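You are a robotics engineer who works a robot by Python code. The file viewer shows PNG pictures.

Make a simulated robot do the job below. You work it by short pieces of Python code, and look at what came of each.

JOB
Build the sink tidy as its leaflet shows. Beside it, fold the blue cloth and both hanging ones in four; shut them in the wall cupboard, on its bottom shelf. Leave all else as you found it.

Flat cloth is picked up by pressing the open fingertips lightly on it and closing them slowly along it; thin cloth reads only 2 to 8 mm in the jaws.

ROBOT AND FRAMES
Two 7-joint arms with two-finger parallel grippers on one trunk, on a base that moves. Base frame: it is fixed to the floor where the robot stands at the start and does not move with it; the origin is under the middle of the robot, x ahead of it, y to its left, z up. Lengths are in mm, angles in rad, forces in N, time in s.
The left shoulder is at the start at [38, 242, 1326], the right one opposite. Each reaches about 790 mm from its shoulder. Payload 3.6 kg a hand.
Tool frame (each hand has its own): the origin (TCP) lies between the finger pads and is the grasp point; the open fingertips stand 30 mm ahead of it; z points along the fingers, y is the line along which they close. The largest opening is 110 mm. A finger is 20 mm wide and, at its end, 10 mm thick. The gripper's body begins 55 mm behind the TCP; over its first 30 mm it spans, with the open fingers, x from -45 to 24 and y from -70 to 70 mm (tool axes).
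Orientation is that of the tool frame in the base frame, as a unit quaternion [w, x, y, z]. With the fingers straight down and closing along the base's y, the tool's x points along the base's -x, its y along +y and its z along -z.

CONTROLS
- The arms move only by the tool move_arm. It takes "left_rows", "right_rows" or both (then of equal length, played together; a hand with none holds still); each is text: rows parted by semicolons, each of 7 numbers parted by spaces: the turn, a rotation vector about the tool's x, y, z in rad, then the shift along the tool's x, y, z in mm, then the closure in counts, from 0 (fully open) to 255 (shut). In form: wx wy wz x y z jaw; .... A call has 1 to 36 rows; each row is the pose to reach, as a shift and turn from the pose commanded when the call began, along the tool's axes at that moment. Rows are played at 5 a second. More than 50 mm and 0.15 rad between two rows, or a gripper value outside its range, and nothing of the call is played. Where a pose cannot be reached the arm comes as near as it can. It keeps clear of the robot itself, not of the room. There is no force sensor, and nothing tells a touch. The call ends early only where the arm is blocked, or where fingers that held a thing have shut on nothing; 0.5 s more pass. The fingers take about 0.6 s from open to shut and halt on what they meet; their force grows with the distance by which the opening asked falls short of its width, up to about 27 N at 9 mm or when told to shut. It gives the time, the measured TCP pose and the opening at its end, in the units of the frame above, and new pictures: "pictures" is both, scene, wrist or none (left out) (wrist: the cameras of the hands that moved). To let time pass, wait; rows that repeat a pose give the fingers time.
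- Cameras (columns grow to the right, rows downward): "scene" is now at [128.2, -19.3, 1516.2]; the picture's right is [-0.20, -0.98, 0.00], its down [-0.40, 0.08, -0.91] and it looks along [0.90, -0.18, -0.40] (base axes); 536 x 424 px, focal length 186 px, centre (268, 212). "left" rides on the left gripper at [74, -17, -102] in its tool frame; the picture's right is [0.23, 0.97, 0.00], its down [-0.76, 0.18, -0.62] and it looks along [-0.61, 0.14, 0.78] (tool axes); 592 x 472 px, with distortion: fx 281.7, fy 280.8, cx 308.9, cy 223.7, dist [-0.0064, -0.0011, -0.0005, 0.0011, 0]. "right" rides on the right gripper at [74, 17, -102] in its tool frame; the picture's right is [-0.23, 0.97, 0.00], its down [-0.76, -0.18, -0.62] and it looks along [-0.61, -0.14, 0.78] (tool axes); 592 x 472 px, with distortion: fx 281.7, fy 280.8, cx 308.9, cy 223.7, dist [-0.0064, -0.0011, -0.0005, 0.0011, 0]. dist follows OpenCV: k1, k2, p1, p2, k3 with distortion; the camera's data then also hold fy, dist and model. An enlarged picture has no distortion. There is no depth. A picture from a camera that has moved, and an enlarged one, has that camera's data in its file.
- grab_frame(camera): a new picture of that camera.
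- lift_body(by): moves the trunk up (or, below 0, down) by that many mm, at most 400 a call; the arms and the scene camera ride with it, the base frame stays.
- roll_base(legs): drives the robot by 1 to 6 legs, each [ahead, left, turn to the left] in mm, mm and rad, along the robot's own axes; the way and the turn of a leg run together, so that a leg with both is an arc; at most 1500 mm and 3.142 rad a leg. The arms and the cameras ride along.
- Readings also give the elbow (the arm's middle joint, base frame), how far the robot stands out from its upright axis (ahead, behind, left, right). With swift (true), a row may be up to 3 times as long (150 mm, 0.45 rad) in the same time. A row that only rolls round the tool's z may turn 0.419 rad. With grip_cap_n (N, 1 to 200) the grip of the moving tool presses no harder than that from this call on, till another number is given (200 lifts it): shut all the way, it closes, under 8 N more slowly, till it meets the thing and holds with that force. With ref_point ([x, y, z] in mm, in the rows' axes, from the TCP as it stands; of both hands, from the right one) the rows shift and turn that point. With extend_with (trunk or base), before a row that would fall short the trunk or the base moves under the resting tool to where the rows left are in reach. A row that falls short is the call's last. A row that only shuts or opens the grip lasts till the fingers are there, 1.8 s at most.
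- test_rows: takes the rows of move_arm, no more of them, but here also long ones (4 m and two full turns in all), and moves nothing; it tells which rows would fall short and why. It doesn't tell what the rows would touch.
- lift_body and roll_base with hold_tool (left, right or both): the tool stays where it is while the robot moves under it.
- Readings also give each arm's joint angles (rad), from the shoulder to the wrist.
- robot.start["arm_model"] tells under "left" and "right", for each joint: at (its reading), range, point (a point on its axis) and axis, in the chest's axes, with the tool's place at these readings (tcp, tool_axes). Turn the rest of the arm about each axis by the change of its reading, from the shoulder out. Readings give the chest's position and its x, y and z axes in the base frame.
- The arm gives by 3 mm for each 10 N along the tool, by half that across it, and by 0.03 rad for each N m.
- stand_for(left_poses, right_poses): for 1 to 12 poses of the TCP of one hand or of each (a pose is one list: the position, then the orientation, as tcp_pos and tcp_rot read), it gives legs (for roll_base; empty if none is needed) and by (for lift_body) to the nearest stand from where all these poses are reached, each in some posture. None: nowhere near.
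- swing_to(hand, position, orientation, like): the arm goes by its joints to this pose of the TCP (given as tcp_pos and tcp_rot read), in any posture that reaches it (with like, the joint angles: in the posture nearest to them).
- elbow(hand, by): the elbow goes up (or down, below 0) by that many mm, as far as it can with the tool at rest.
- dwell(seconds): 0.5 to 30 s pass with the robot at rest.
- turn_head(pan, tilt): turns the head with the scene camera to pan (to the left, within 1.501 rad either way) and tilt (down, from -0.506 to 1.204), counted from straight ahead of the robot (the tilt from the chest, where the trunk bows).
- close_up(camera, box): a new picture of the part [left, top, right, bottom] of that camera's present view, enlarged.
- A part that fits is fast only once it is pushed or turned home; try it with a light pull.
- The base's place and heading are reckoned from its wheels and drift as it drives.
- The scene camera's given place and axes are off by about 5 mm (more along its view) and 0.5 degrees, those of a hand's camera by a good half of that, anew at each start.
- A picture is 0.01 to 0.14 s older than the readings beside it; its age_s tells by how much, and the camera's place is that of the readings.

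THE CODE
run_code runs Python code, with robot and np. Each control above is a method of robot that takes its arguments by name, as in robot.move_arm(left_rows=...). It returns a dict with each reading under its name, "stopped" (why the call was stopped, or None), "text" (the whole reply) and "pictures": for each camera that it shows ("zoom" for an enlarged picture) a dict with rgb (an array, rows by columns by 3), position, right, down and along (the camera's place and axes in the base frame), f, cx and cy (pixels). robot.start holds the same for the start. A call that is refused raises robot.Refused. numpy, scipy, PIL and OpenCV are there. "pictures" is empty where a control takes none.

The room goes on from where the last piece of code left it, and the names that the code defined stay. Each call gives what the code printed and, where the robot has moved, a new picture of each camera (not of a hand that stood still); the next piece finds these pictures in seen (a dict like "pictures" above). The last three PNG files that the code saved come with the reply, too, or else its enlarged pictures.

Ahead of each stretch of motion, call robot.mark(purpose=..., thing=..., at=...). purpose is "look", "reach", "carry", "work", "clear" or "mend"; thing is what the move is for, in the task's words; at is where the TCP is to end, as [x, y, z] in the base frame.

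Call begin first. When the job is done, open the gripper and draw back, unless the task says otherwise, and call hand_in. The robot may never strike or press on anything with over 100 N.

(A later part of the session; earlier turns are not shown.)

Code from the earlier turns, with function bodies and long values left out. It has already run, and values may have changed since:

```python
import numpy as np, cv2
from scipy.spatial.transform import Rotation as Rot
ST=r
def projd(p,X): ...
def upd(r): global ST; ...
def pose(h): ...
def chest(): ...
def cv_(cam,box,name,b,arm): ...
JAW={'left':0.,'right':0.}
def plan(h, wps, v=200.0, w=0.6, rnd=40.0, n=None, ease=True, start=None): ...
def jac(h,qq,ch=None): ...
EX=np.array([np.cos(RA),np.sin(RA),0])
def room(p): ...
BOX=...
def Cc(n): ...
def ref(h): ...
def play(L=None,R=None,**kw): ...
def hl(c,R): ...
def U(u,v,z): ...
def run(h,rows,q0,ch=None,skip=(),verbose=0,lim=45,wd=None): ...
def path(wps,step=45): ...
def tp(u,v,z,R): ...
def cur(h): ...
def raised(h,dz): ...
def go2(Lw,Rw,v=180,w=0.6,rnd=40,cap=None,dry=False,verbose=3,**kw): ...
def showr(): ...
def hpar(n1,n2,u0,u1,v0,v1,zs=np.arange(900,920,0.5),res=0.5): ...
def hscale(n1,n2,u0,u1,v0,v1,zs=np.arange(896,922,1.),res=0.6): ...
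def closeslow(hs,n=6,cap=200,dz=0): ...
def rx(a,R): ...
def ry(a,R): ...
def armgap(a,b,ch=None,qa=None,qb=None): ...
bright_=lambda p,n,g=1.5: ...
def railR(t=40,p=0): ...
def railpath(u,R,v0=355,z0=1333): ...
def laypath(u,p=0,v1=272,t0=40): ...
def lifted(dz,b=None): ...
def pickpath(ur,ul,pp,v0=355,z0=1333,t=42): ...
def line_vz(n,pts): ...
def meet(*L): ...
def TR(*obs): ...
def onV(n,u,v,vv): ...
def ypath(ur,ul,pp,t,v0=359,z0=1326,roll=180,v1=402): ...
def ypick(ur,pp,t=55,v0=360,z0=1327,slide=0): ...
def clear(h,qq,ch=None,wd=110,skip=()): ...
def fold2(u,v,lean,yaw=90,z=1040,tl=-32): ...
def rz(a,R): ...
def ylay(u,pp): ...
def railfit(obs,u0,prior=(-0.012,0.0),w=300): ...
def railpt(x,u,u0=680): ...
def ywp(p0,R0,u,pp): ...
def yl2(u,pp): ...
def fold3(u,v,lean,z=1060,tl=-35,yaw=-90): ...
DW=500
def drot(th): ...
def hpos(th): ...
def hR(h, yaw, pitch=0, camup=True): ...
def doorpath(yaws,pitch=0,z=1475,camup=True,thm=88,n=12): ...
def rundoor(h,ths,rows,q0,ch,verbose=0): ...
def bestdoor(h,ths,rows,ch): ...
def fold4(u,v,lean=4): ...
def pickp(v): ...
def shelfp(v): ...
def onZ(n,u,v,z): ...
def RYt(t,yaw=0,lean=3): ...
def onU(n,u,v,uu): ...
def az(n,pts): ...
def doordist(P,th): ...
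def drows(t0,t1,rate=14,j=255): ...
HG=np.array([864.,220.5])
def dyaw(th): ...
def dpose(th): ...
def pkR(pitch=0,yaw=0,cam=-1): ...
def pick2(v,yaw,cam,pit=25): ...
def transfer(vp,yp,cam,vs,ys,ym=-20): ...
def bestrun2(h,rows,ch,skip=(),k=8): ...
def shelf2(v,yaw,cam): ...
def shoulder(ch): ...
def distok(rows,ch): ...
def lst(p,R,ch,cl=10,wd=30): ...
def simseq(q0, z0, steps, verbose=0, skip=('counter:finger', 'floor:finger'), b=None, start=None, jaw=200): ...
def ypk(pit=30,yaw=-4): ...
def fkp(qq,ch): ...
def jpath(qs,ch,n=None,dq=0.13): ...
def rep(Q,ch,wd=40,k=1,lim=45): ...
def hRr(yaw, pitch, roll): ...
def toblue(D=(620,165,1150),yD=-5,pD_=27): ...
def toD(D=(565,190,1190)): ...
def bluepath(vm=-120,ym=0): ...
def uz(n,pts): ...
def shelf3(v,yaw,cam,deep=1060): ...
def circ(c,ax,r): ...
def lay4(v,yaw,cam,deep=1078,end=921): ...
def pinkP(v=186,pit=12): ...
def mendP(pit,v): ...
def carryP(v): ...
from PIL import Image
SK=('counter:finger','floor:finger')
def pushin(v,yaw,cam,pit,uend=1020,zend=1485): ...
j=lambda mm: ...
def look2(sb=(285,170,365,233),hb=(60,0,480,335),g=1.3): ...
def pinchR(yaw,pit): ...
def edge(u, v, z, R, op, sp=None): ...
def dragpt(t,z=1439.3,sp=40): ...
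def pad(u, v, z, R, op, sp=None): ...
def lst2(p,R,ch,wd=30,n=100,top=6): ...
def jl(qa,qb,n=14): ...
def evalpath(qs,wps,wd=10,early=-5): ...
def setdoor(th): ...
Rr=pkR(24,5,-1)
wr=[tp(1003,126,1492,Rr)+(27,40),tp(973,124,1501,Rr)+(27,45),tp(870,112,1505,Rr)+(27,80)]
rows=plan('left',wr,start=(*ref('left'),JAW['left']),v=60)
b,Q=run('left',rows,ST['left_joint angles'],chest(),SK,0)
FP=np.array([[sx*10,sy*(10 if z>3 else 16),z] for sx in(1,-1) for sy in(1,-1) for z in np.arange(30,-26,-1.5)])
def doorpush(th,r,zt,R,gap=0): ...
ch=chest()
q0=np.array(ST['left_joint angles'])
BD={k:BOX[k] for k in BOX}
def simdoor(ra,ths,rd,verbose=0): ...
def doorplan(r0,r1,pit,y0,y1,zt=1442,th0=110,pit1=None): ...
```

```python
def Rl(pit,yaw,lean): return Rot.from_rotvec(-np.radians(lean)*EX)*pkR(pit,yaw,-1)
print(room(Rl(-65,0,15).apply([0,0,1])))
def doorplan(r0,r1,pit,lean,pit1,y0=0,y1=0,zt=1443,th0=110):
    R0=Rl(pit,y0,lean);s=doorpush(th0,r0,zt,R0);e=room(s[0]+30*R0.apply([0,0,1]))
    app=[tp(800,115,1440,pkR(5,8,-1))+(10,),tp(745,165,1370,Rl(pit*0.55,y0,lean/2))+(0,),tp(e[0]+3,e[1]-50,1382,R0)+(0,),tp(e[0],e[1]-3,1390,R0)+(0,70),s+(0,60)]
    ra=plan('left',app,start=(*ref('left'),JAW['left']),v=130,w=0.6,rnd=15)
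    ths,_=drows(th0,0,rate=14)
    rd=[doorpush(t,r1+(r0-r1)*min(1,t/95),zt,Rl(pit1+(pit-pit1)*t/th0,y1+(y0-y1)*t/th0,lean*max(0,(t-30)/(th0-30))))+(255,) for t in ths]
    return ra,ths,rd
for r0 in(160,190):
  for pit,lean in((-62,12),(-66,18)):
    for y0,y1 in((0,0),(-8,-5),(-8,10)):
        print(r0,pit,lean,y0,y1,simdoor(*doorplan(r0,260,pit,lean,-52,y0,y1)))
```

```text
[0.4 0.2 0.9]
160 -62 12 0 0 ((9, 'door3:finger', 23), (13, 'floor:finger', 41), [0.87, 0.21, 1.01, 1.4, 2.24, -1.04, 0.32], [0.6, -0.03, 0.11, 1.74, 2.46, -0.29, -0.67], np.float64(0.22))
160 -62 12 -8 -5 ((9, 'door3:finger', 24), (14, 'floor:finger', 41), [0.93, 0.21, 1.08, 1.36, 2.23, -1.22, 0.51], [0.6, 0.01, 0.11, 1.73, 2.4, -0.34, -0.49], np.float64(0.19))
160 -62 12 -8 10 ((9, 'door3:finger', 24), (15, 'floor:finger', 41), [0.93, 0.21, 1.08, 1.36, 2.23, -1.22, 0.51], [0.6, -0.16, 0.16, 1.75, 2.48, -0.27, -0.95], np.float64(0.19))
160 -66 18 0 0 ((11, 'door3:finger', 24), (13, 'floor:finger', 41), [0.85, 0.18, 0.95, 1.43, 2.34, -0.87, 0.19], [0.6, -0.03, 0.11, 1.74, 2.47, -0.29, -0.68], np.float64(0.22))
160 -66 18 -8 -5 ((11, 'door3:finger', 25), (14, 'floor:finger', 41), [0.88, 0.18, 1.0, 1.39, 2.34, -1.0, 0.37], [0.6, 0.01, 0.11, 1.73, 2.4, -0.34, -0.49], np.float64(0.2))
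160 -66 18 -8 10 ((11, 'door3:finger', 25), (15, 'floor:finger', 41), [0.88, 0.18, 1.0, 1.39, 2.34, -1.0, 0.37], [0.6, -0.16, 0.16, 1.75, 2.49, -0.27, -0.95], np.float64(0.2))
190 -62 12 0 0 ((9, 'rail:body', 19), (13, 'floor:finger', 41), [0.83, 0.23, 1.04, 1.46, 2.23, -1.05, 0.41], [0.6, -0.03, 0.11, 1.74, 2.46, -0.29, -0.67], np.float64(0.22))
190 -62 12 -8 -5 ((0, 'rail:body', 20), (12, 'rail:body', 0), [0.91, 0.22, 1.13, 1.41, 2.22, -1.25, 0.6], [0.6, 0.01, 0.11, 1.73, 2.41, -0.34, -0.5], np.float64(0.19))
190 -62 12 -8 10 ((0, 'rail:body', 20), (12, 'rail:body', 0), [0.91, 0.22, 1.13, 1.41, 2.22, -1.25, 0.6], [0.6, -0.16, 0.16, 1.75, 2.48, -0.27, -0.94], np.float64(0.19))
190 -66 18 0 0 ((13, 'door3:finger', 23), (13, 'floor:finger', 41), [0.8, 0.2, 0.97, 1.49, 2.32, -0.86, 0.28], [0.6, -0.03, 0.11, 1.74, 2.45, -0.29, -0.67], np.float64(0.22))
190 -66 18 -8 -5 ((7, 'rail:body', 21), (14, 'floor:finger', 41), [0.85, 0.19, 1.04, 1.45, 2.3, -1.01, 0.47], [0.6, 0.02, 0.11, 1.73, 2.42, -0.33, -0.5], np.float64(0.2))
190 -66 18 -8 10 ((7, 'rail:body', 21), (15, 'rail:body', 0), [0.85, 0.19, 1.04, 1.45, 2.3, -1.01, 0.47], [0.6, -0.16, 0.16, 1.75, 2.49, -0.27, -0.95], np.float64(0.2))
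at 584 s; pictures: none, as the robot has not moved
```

```python
ra,ths,rd=doorplan(165,260,-64,18,-58,0,0)
BOX.clear();BOX.update(BD)
b,Q=run('left',ra,q0,ch,SK,2,lim=50);print(b,len(ra),len(rd))
for k in [k for k in BOX if k.startswith('door') or k=='dh']: BOX.pop(k)
b2,Q2=rundoor('left',np.minimum(ths,105)[::3],rd[::3],Q[-1],ch,1)
BOX.clear();BOX.update(BD)
```

```text
l 0 [ 838.  110. 1513.] el [ 611.  -62. 1349.] [1.52, -0.0, 0.55, 1.51, 0.63, -2.22, 1.79] {}
l 2 [ 808.  110. 1482.] el [ 604.  -60. 1284.] [1.31, 0.01, 0.54, 1.8, 0.79, -2.2, 1.81] {}
l 4 [ 774.  111. 1446.] el [ 579.  -60. 1214.] [1.08, 0.01, 0.57, 2.05, 0.89, -2.04, 1.76] {}
l 6 [ 756.  126. 1416.] el [ 541.  -58. 1155.] [0.86, 0.02, 0.67, 2.13, 1.01, -1.68, 1.59] {}
l 8 [ 739.  143. 1387.] el [ 498.  -63. 1111.] [0.67, 0.02, 0.76, 2.1, 1.19, -1.29, 1.33] {}
l 10 [ 724.  160. 1359.] el [ 460.  -65. 1084.] [0.52, 0.02, 0.81, 2.0, 1.54, -0.98, 0.95] {}
l 12 [ 716.  193. 1354.] el [ 463.  -63. 1087.] [0.54, 0.02, 0.85, 1.83, 1.91, -0.84, 0.57] {'door1': (39, 'finger'), 'door2': (45, 'finger')}
l 14 [ 711.  231. 1356.] el [ 490.  -60. 1105.] [0.65, 0.02, 0.93, 1.64, 2.26, -0.88, 0.25] {'door1': (37, 'finger'), 'door2': (31, 'finger'), 'door3': (43, 'finger')}
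l 16 [ 708.  262. 1359.] el [ 507.  -45. 1124.] [0.74, 0.06, 1.0, 1.5, 2.39, -0.96, 0.18] {'door1': (39, 'finger'), 'door2': (28, 'finger'), 'door3': (36, 'finger')}
l 18 [ 707.  288. 1364.] el [ 508.  -21. 1132.] [0.76, 0.13, 1.01, 1.42, 2.4, -0.97, 0.19] {'rail': (30, 'body'), 'door1': (48, 'finger'), 'door2': (32, 'finger'), 'door3': (32, 'finger')}
l 20 [ 706.  295. 1383.] el [ 511.  -12. 1139.] [0.79, 0.16, 0.99, 1.42, 2.37, -0.93, 0.21] {'rail': (23, 'body'), 'door1': (44, 'finger'), 'door2': (27, 'finger'), 'door3': (24, 'finger')}
l 22 [ 706.  297. 1406.] el [ 514.   -5. 1145.] [0.81, 0.18, 0.95, 1.45, 2.32, -0.87, 0.24] {'rail': (25, 'body'), 'door1': (41, 'finger'), 'door2': (21, 'finger'), 'door3': (13, 'finger'), 'door4': (28, 'body')}
l 24 [ 706.  297. 1417.] el [ 515.   -2. 1148.] [0.82, 0.2, 0.93, 1.46, 2.3, -0.84, 0.25] {'rail': (27, 'body'), 'door1': (40, 'finger'), 'door2': (18, 'finger'), 'door3': (8, 'finger'), 'door4': (17, 'body')}
(8, 'door3:finger', 24) 25 42
105 [ 705.  296. 1417.] el [ 515.   -3. 1147.] [0.81, 0.19, 0.93, 1.47, 2.29, -0.84, 0.26] {'rail': (29, 'body'), 'door': (17, 'body')}
102 [ 695.  274. 1417.] el [ 506.  -15. 1133.] [0.76, 0.16, 0.92, 1.58, 2.27, -0.82, 0.29] {'rail': (48, 'body'), 'door': (17, 'body')}
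94 [ 686.  246. 1417.] el [ 497.  -31. 1119.] [0.7, 0.11, 0.89, 1.69, 2.24, -0.8, 0.31] {'door': (17, 'body')}
86 [ 675.  218. 1417.] el [ 486.  -46. 1105.] [0.64, 0.06, 0.87, 1.8, 2.21, -0.78, 0.33] {'door': (17, 'body')}
77 [ 669.  190. 1417.] el [ 477.  -62. 1096.] [0.59, 0.02, 0.85, 1.9, 2.19, -0.77, 0.34] {'door': (21, 'body')}
69 [ 666.  161. 1417.] el [ 460.  -69. 1083.] [0.52, 0.01, 0.77, 1.97, 2.21, -0.7, 0.28] {'door': (30, 'body')}
61 [ 669.  132. 1417.] el [ 445.  -75. 1075.] [0.46, -0.0, 0.69, 2.03, 2.22, -0.65, 0.2] {'door': (42, 'body')}
52 [ 676.  102. 1417.] el [ 435.  -81. 1069.] [0.41, -0.01, 0.61, 2.07, 2.24, -0.59, 0.1] {}
44 [ 689.   73. 1417.] el [ 431.  -86. 1067.] [0.39, -0.02, 0.52, 2.08, 2.26, -0.55, -0.02] {}
36 [ 707.   45. 1417.] el [ 433.  -90. 1067.] [0.39, -0.03, 0.43, 2.07, 2.29, -0.52, -0.14] {}
27 [ 731.   19. 1417.] el [ 441.  -95. 1071.] [0.42, -0.04, 0.34, 2.02, 2.32, -0.49, -0.27] {'self': (48, '')}
19 [ 759.   -4. 1417.] el [ 455. -105. 1078.] [0.46, -0.07, 0.28, 1.94, 2.37, -0.47, -0.41] {'self': (46, '')}
10 [ 792.  -23. 1417.] el [ 474. -115. 1090.] [0.53, -0.1, 0.23, 1.83, 2.44, -0.48, -0.55] {}
2 [ 828.  -37. 1418.] el [ 496. -124. 1106.] [0.62, -0.14, 0.23, 1.69, 2.5, -0.53, -0.66] {'floor': (23, 'finger'), 'lim': (43, '')}
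at 584 s; pictures: none, as the robot has not moved
```

```python
ra=[(p,R,min(255,JAW['left']+(i+1)*32)) for i,(p,R,j) in enumerate(ra)]
robot.mark(purpose='reach',thing='cupboard door',at=[float(x) for x in ra[-1][0]])
play(L=ra[:19]);showr()
p=cv_('scene',(140,170,280,281),'dr',10,None);Image.fromarray(np.clip(p['rgb']*1.1,0,255).astype(np.uint8)).resize((1072,848),Image.LANCZOS).save('dr.png')
```

```text
left [ 706.4  287.  1365.7] d [-0.4 -0.6  1.2] w 0.0 el [ 566.  -49. 1194.] [1.07, 0.01, 1.39, 1.43, 2.07, -1.38, 0.47]
right [ 760. -510. 1302.] d [0. 0. 0.] w 40.0 el [ 581. -796. 1352.] [1.55, 0.91, -1.1, 2.15, -2.51, 2.0, 1.46]
at 589 s; pictures: scene, left, dr.png
```

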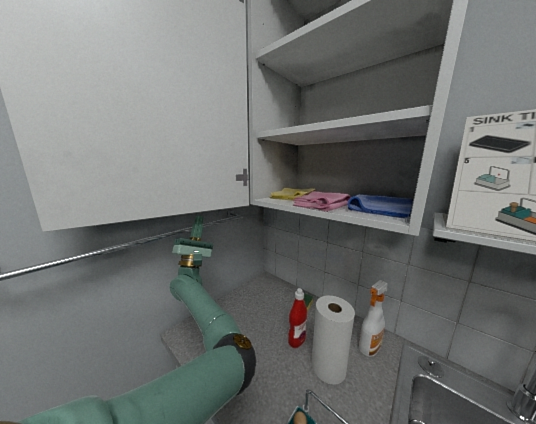

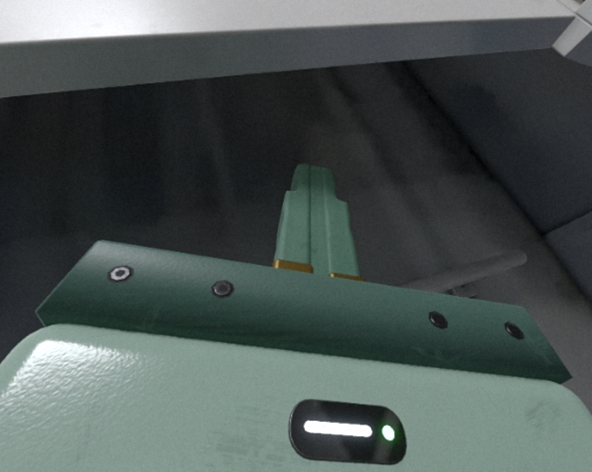

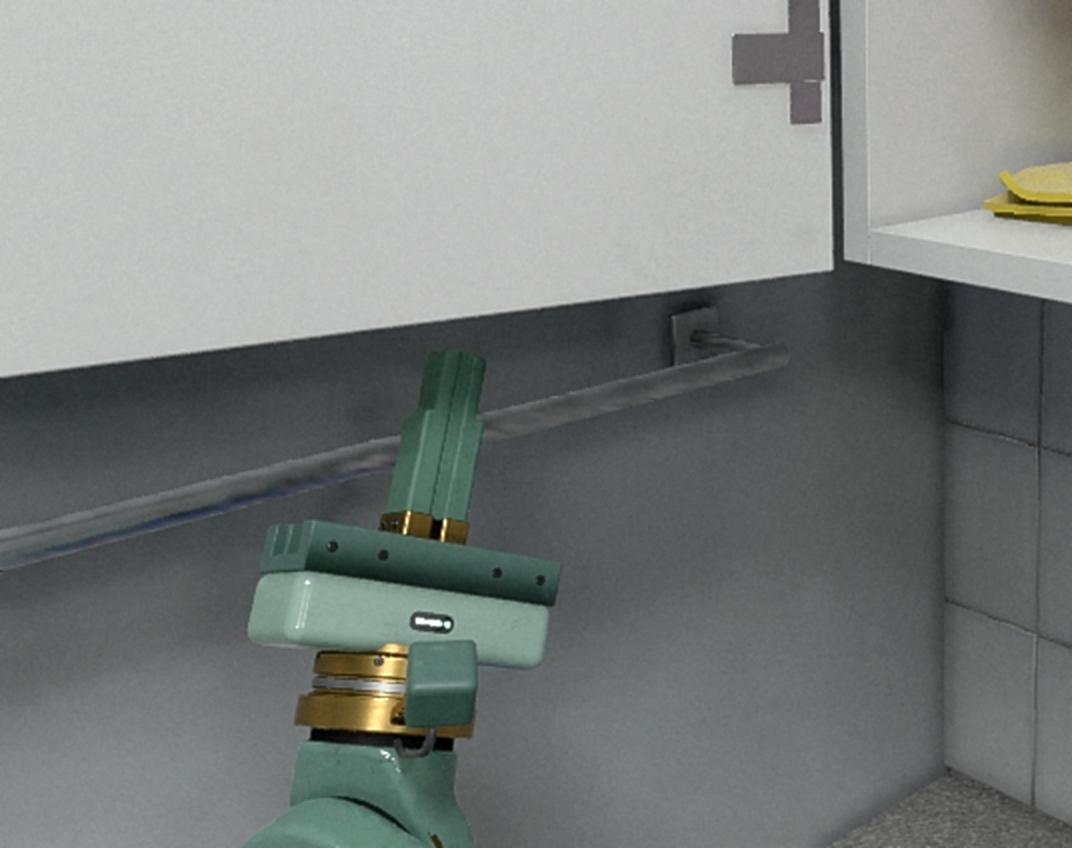

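```python
p=cv_('left',(0,0,592,472),'du',10,None)
cam=Cc('du');raw=seen['left']
def onzraw(px,py,z):
    pts=cv2.undistortPoints(np.array([[[px,py]]],np.float32),np.array([[281.7,0,308.9],[0,280.8,223.7],[0,0,1]]),np.array([-0.0064,-0.0011,-0.0005,0.0011,0]))[0,0]
    d=np.array(cam['along'])+pts[0]*np.array(cam['right'])+pts[1]*np.array(cam['down']);o=np.array(cam['position']);return room(o+d*(z-o[2])/d[2]).round(1)
for px in((2,97),(296,70),(552,46),(2,45),(296,30),(560,16)):
    c=onzraw(*px,1417);d=c[:2]-HG;print(px,c,np.linalg.norm(d).round(),(90+np.degrees(np.arctan2(d[1],-d[0]))).round(1))
p=cv_('scene',(255,165,425,240),'sh',10,None);im=np.clip(p['rgb']*1.25,0,255).astype(np.uint8);Image.fromarray(im[100:330]).resize((1608,690),Image.LANCZOS).save('sh.png')
q0=np.array(ST['left_joint angles'])
b,Q=run('left',ra[19:],q0,ch,SK,0);print(b)
for k in [k for k in BOX if k.startswith('door') or k=='dh']: BOX.pop(k)
b2,Q2=rundoor('left',np.minimum(ths,105),rd,Q[-1],ch,0);print(b2,[room(jac('left',x,ch)[0][3]).round().tolist() for x in Q2[::8]])
BOX.clear();BOX.update(BD)
```

```text
(2, 97) [ 604.2  273.4 1417. ] 265.0 101.5
(296, 70) [ 703.   250.3 1417. ] 164.0 100.5
(552, 46) [ 854.9  213.1 1417. ] 12.0 50.9
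(2, 45) [ 610.6  255.7 1417. ] 256.0 97.9
(296, 30) [ 697.8  235.3 1417. ] 167.0 95.1
(560, 16) [ 837.6  200.9 1417. ] 33.0 53.4
(8, 'door3:finger', 5)
(13, 'floor:finger', 41) [[576.0, -40.0, 1216.0], [513.0, -59.0, 1125.0], [453.0, -69.0, 1079.0], [425.0, -76.0, 1065.0], [445.0, -88.0, 1073.0], [501.0, -126.0, 1111.0]]
at 589 s; pictures: sh.png
```

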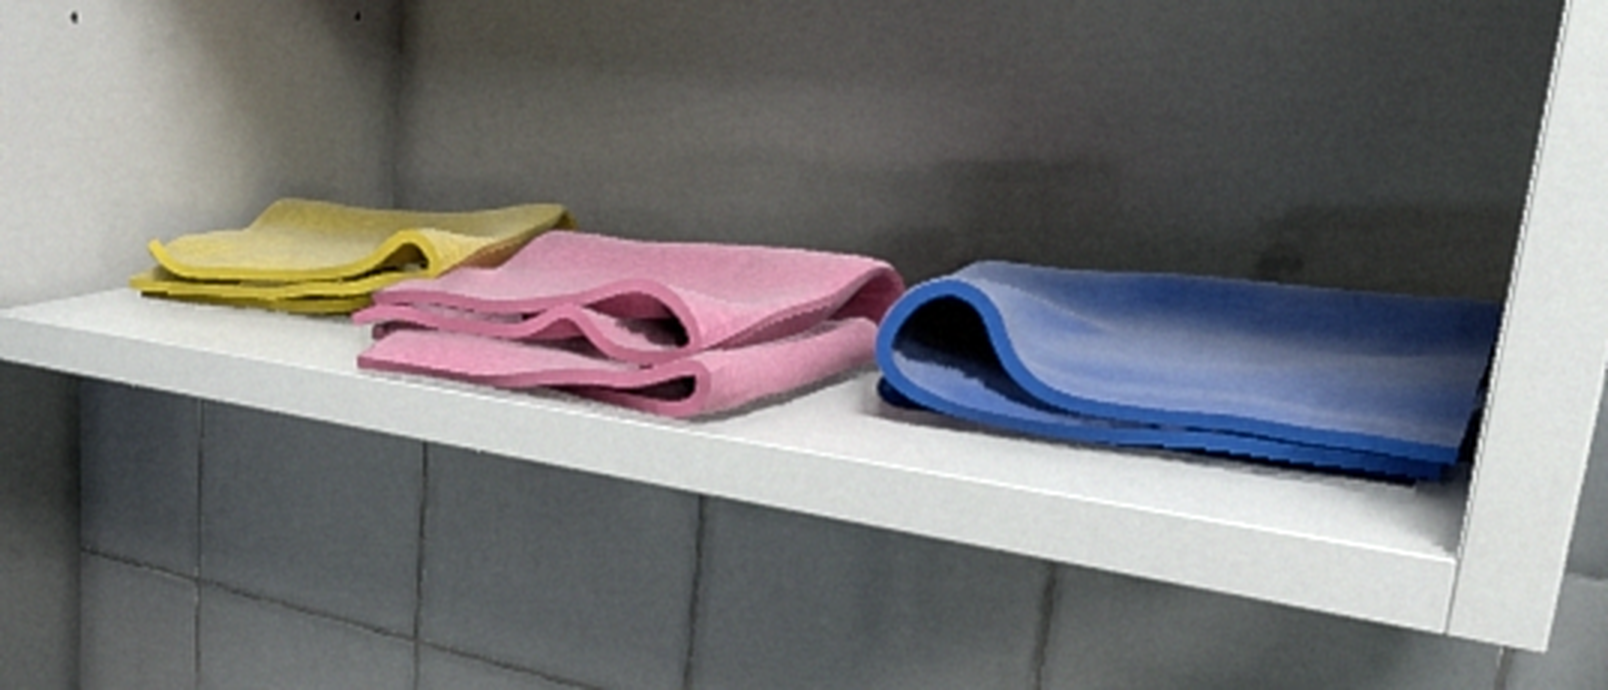

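```python
def dp(t,th0=108,gap=0): return doorpush(t,260+(165-260)*min(1,t/95),1446,Rl(-58+(-6)*t/th0,0,18*max(0,(t-30)/(th0-30))),gap)+(255,)
ths,_=drows(108,5,rate=14)
up=plan('left',[dp(108)[:2]+(0,60)],start=(*ref('left'),255),v=60)
rows=up+[dp(t) for t in ths]
for k in [k for k in BOX if k.startswith('door') or k=='dh']: BOX.pop(k)
b2,Q2=rundoor('left',np.r_[[104]*len(up),np.minimum(ths,104)],rows,q0,ch,0);print(b2,len(rows))
if b2[0]>=10:
    robot.mark(purpose='work',thing='cupboard door',at=[float(x) for x in dp(0)[0]])
    play(L=rows[:len(up)]);play(L=rows[len(up):]);showr()
```

```text
(14, 'door:body', 6) 47
left [ 815.3  -33.4 1420.8] d [-0.5 -0.8  0.3] w 0.0 el [ 495. -142. 1107.] [0.61, -0.2, 0.3, 1.74, 2.32, -0.58, -0.48]
right [ 759.8 -509.7 1302.1] d [0. 0. 0.] w 40.0 el [ 582. -796. 1352.] [1.55, 0.91, -1.1, 2.15, -2.51, 2.0, 1.46]
at 601 s; pictures: scene, left
```

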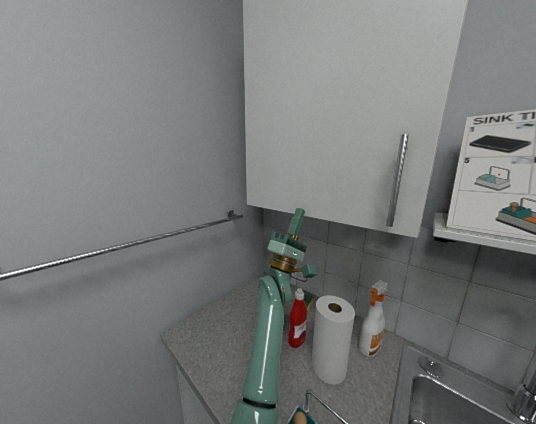

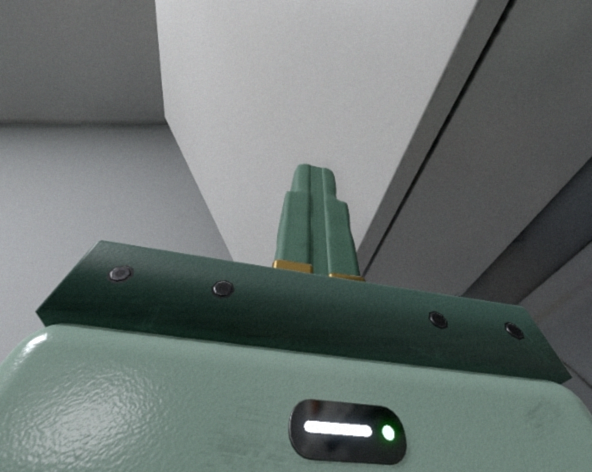

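```python
p=cv_('scene',(340,120,460,250),'dr',10,None);Image.fromarray(p['rgb']).resize((p['rgb'].shape[1]*2,p['rgb'].shape[0]*2),Image.LANCZOS).save('dr.png')
cam=Cc('dr');im=np.array(Image.open('dr.png'))
for th in(0,2):
    for z in(1444,1608):
        uv=projd(cam,U(*hpos(th),z)[None])[0]*2;print(th,z,uv.round())
    c=HG+drot(th)@np.array([-1,-DW]);print('corner',th,(projd(cam,U(*c,1419)[None])[0]*2).round())
p=cv_('left',(330,0,592,300),'du',10,None);Image.fromarray(np.clip(p['rgb']*2.0,0,255).astype(np.uint8)).resize((p['rgb'].shape[1]*2,p['rgb'].shape[0]*2),Image.LANCZOS).save('du.png')
```

```text
0 1444 [468. 689.]
0 1608 [567. 114.]
corner 0 [646. 766.]
2 1444 [453. 700.]
2 1608 [553. 107.]
corner 2 [642. 782.]
at 601 s; pictures: dr.png, du.png
```

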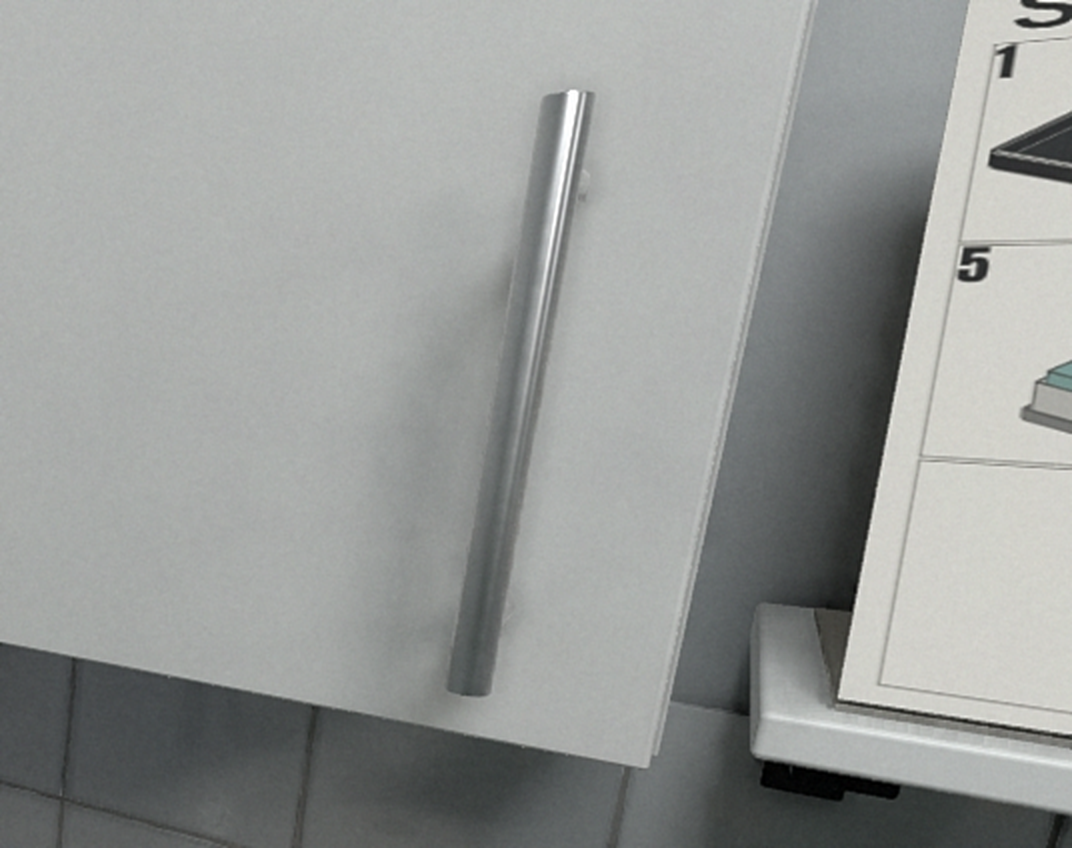

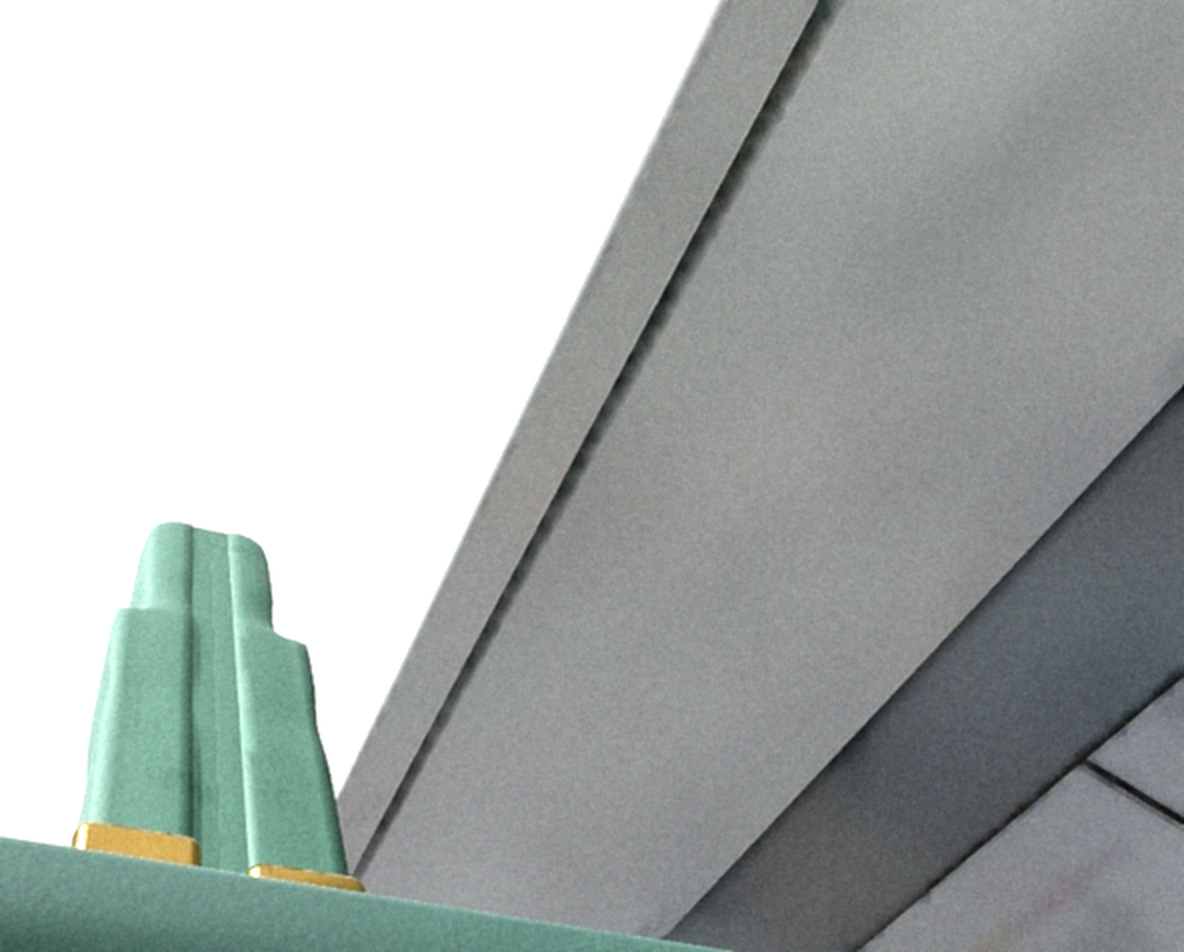

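```python
BOX['cupb']=([860,-283,1417],[1200,222,2200])
w=[tp(790,0,1400,pkR(-50,0,-1))+(40,),tp(755,60,1330,pkR(-35,0,-1))+(80,)]
rows=plan('left',w,start=(*ref('left'),JAW['left']),v=120)
b,Q=run('left',rows,ST['left_joint angles'],chest(),SK,3,lim=60);print(b)
if b[0]>=10:
    robot.mark(purpose='clear',thing='cupboard door',at=[float(x) for x in w[-1][0]])
    play(L=rows);showr()
    a=robot.grab_frame(camera='right')['pictures']['right'];Image.fromarray(a['rgb']).save('r.png')
```

```text
l 0 [ 812.  -30. 1417.] el [ 487. -127. 1099.] [0.58, -0.14, 0.25, 1.76, 2.38, -0.51, -0.53] {'cupb': (19, 'finger'), 'self': (54, ''), 'lim': (41, '')}
l 3 [ 772.    2. 1376.] el [ 422.  -65. 1065.] [0.36, 0.08, 0.19, 1.96, 2.43, -0.29, -0.49] {'cupb': (59, 'finger')}
l 6 [ 740.   45. 1329.] el [ 347.    6. 1062.] [0.14, 0.33, 0.21, 2.07, 2.45, -0.12, -0.37] {}
l 8 [ 730.   60. 1313.] el [ 322.   25. 1067.] [0.06, 0.4, 0.24, 2.09, 2.44, -0.09, -0.31] {}
(19, 'cupb:finger', 0)
left [ 730.3   59.2 1313.1] d [-0.2 -0.8  0.3] w 80.3 el [ 325.   17. 1063.] [0.07, 0.37, 0.26, 2.09, 2.17, -0.12, -0.04]
right [ 759.6 -509.7 1302.2] d [0. 0. 0.] w 40.0 el [ 582. -796. 1352.] [1.55, 0.91, -1.1, 2.15, -2.51, 2.0, 1.46]
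at 603 s; pictures: scene, left, r.png
```

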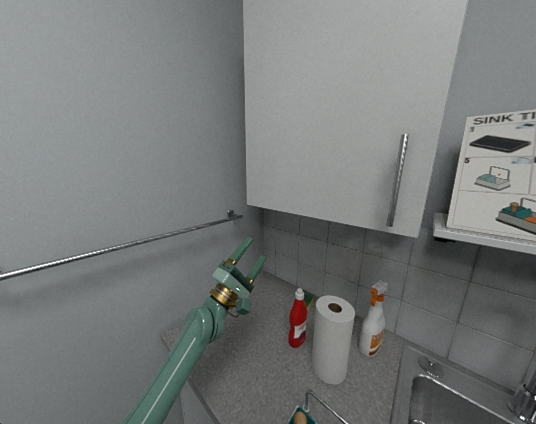

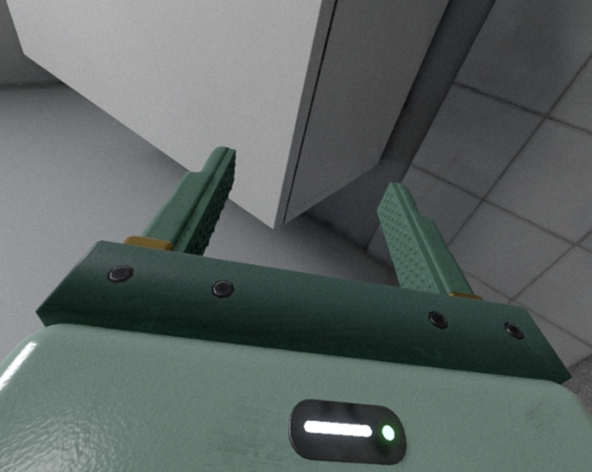

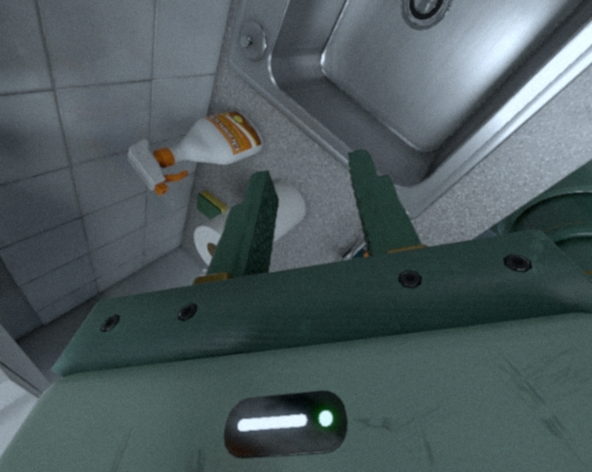

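```python
robot.mark(purpose='look',thing='sink tidy',at=[float(x) for x in pose('left')[0]])
r=upd(robot.turn_head(pan=0.25,tilt=0.6))
cam=r['pictures']['scene']
uv=projd(cam,U(672,-200,970)[None])[0];print(uv)
p=cv_('scene',(int(uv[0]-60),int(uv[1]-50),int(uv[0]+60),int(uv[1]+45)),'td',10,None);Image.fromarray(np.clip(p['rgb']*1.2,0,255).astype(np.uint8)).resize((1072,848),Image.LANCZOS).save('td.png')
uv=projd(cam,U(1100,-500,1530)[None])[0];print(uv)
p=cv_('scene',(max(0,int(uv[0]-75)),max(0,int(uv[1]-55)),min(535,int(uv[0]+75)),int(uv[1]+55)),'lf',10,None);Image.fromarray(p['rgb']).resize((1072,848),Image.LANCZOS).save('lf.png')
```

```text
[261.5 310.4]
[423.8  82.2]
at 604 s; pictures: scene, td.png, lf.png
```

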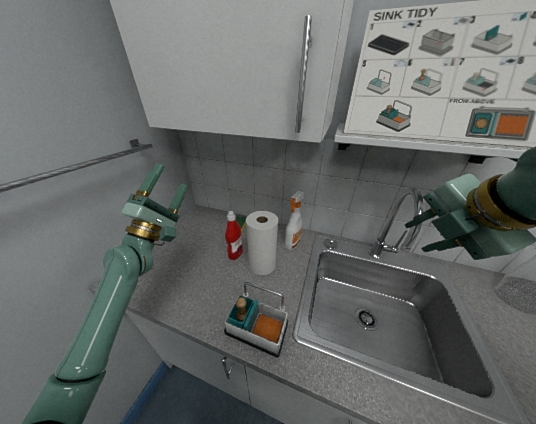

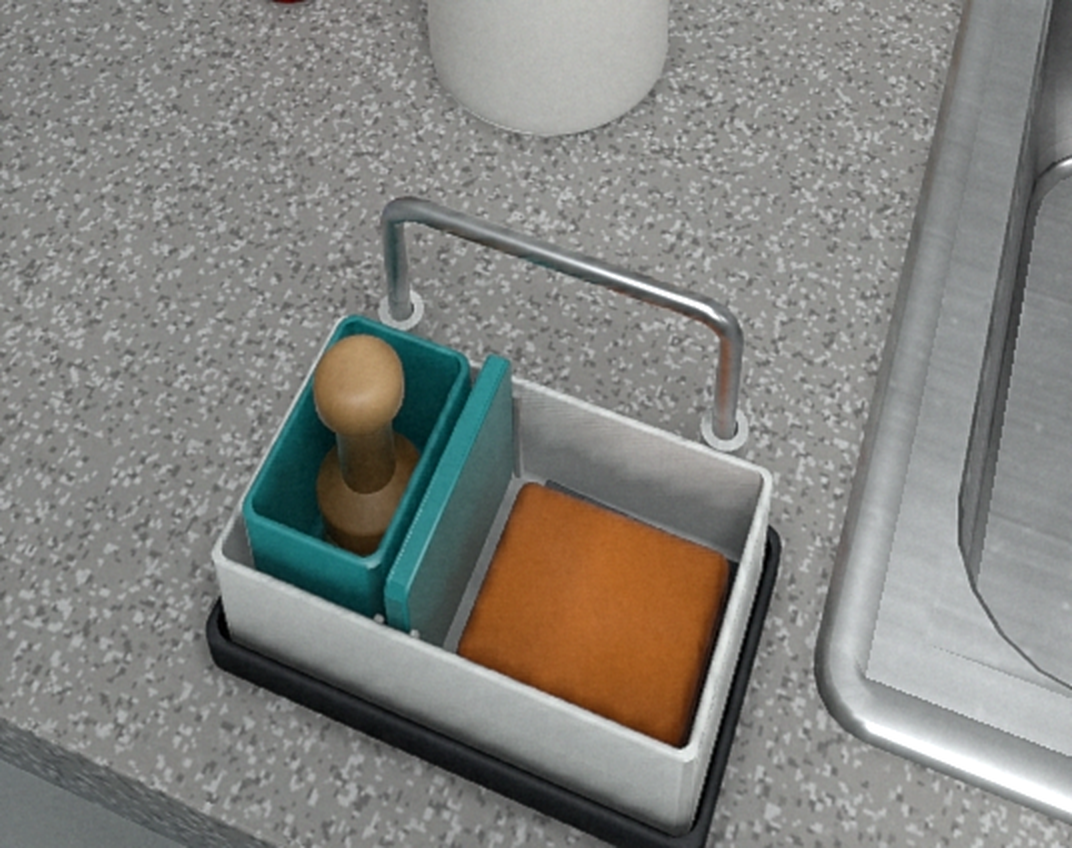

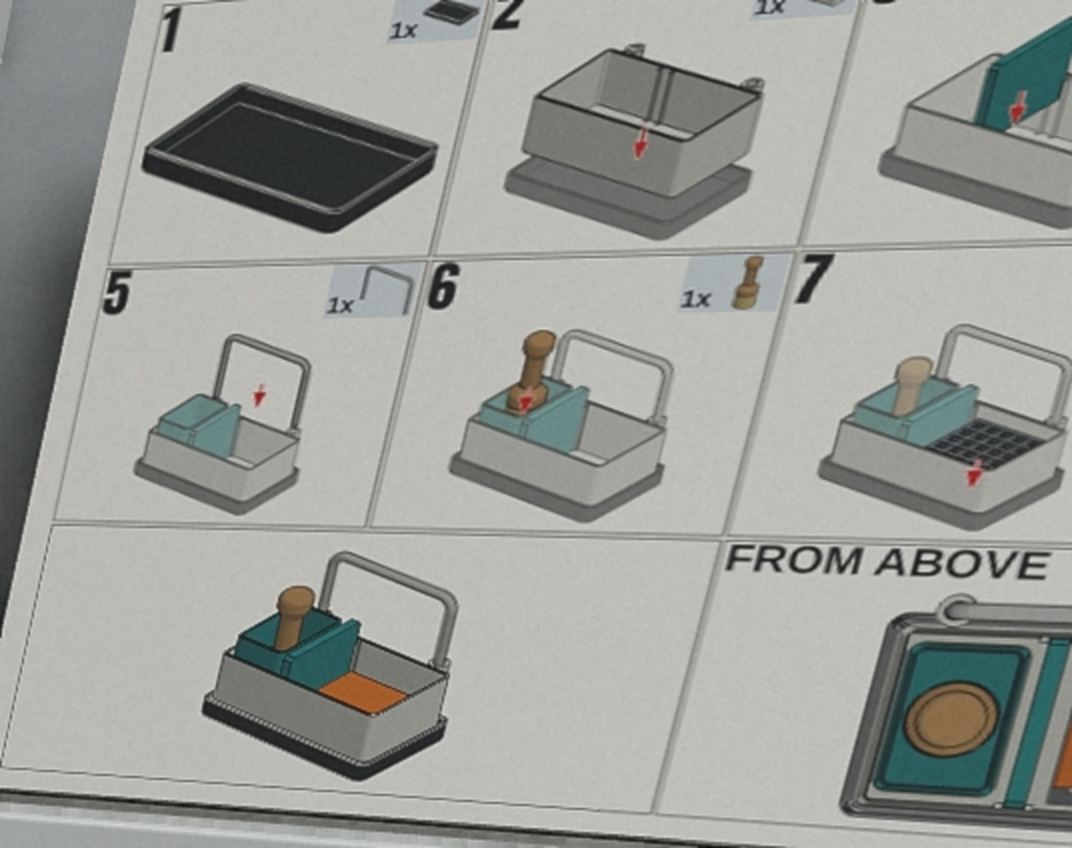

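Request:
hand_in()

```text
Handed in.
```

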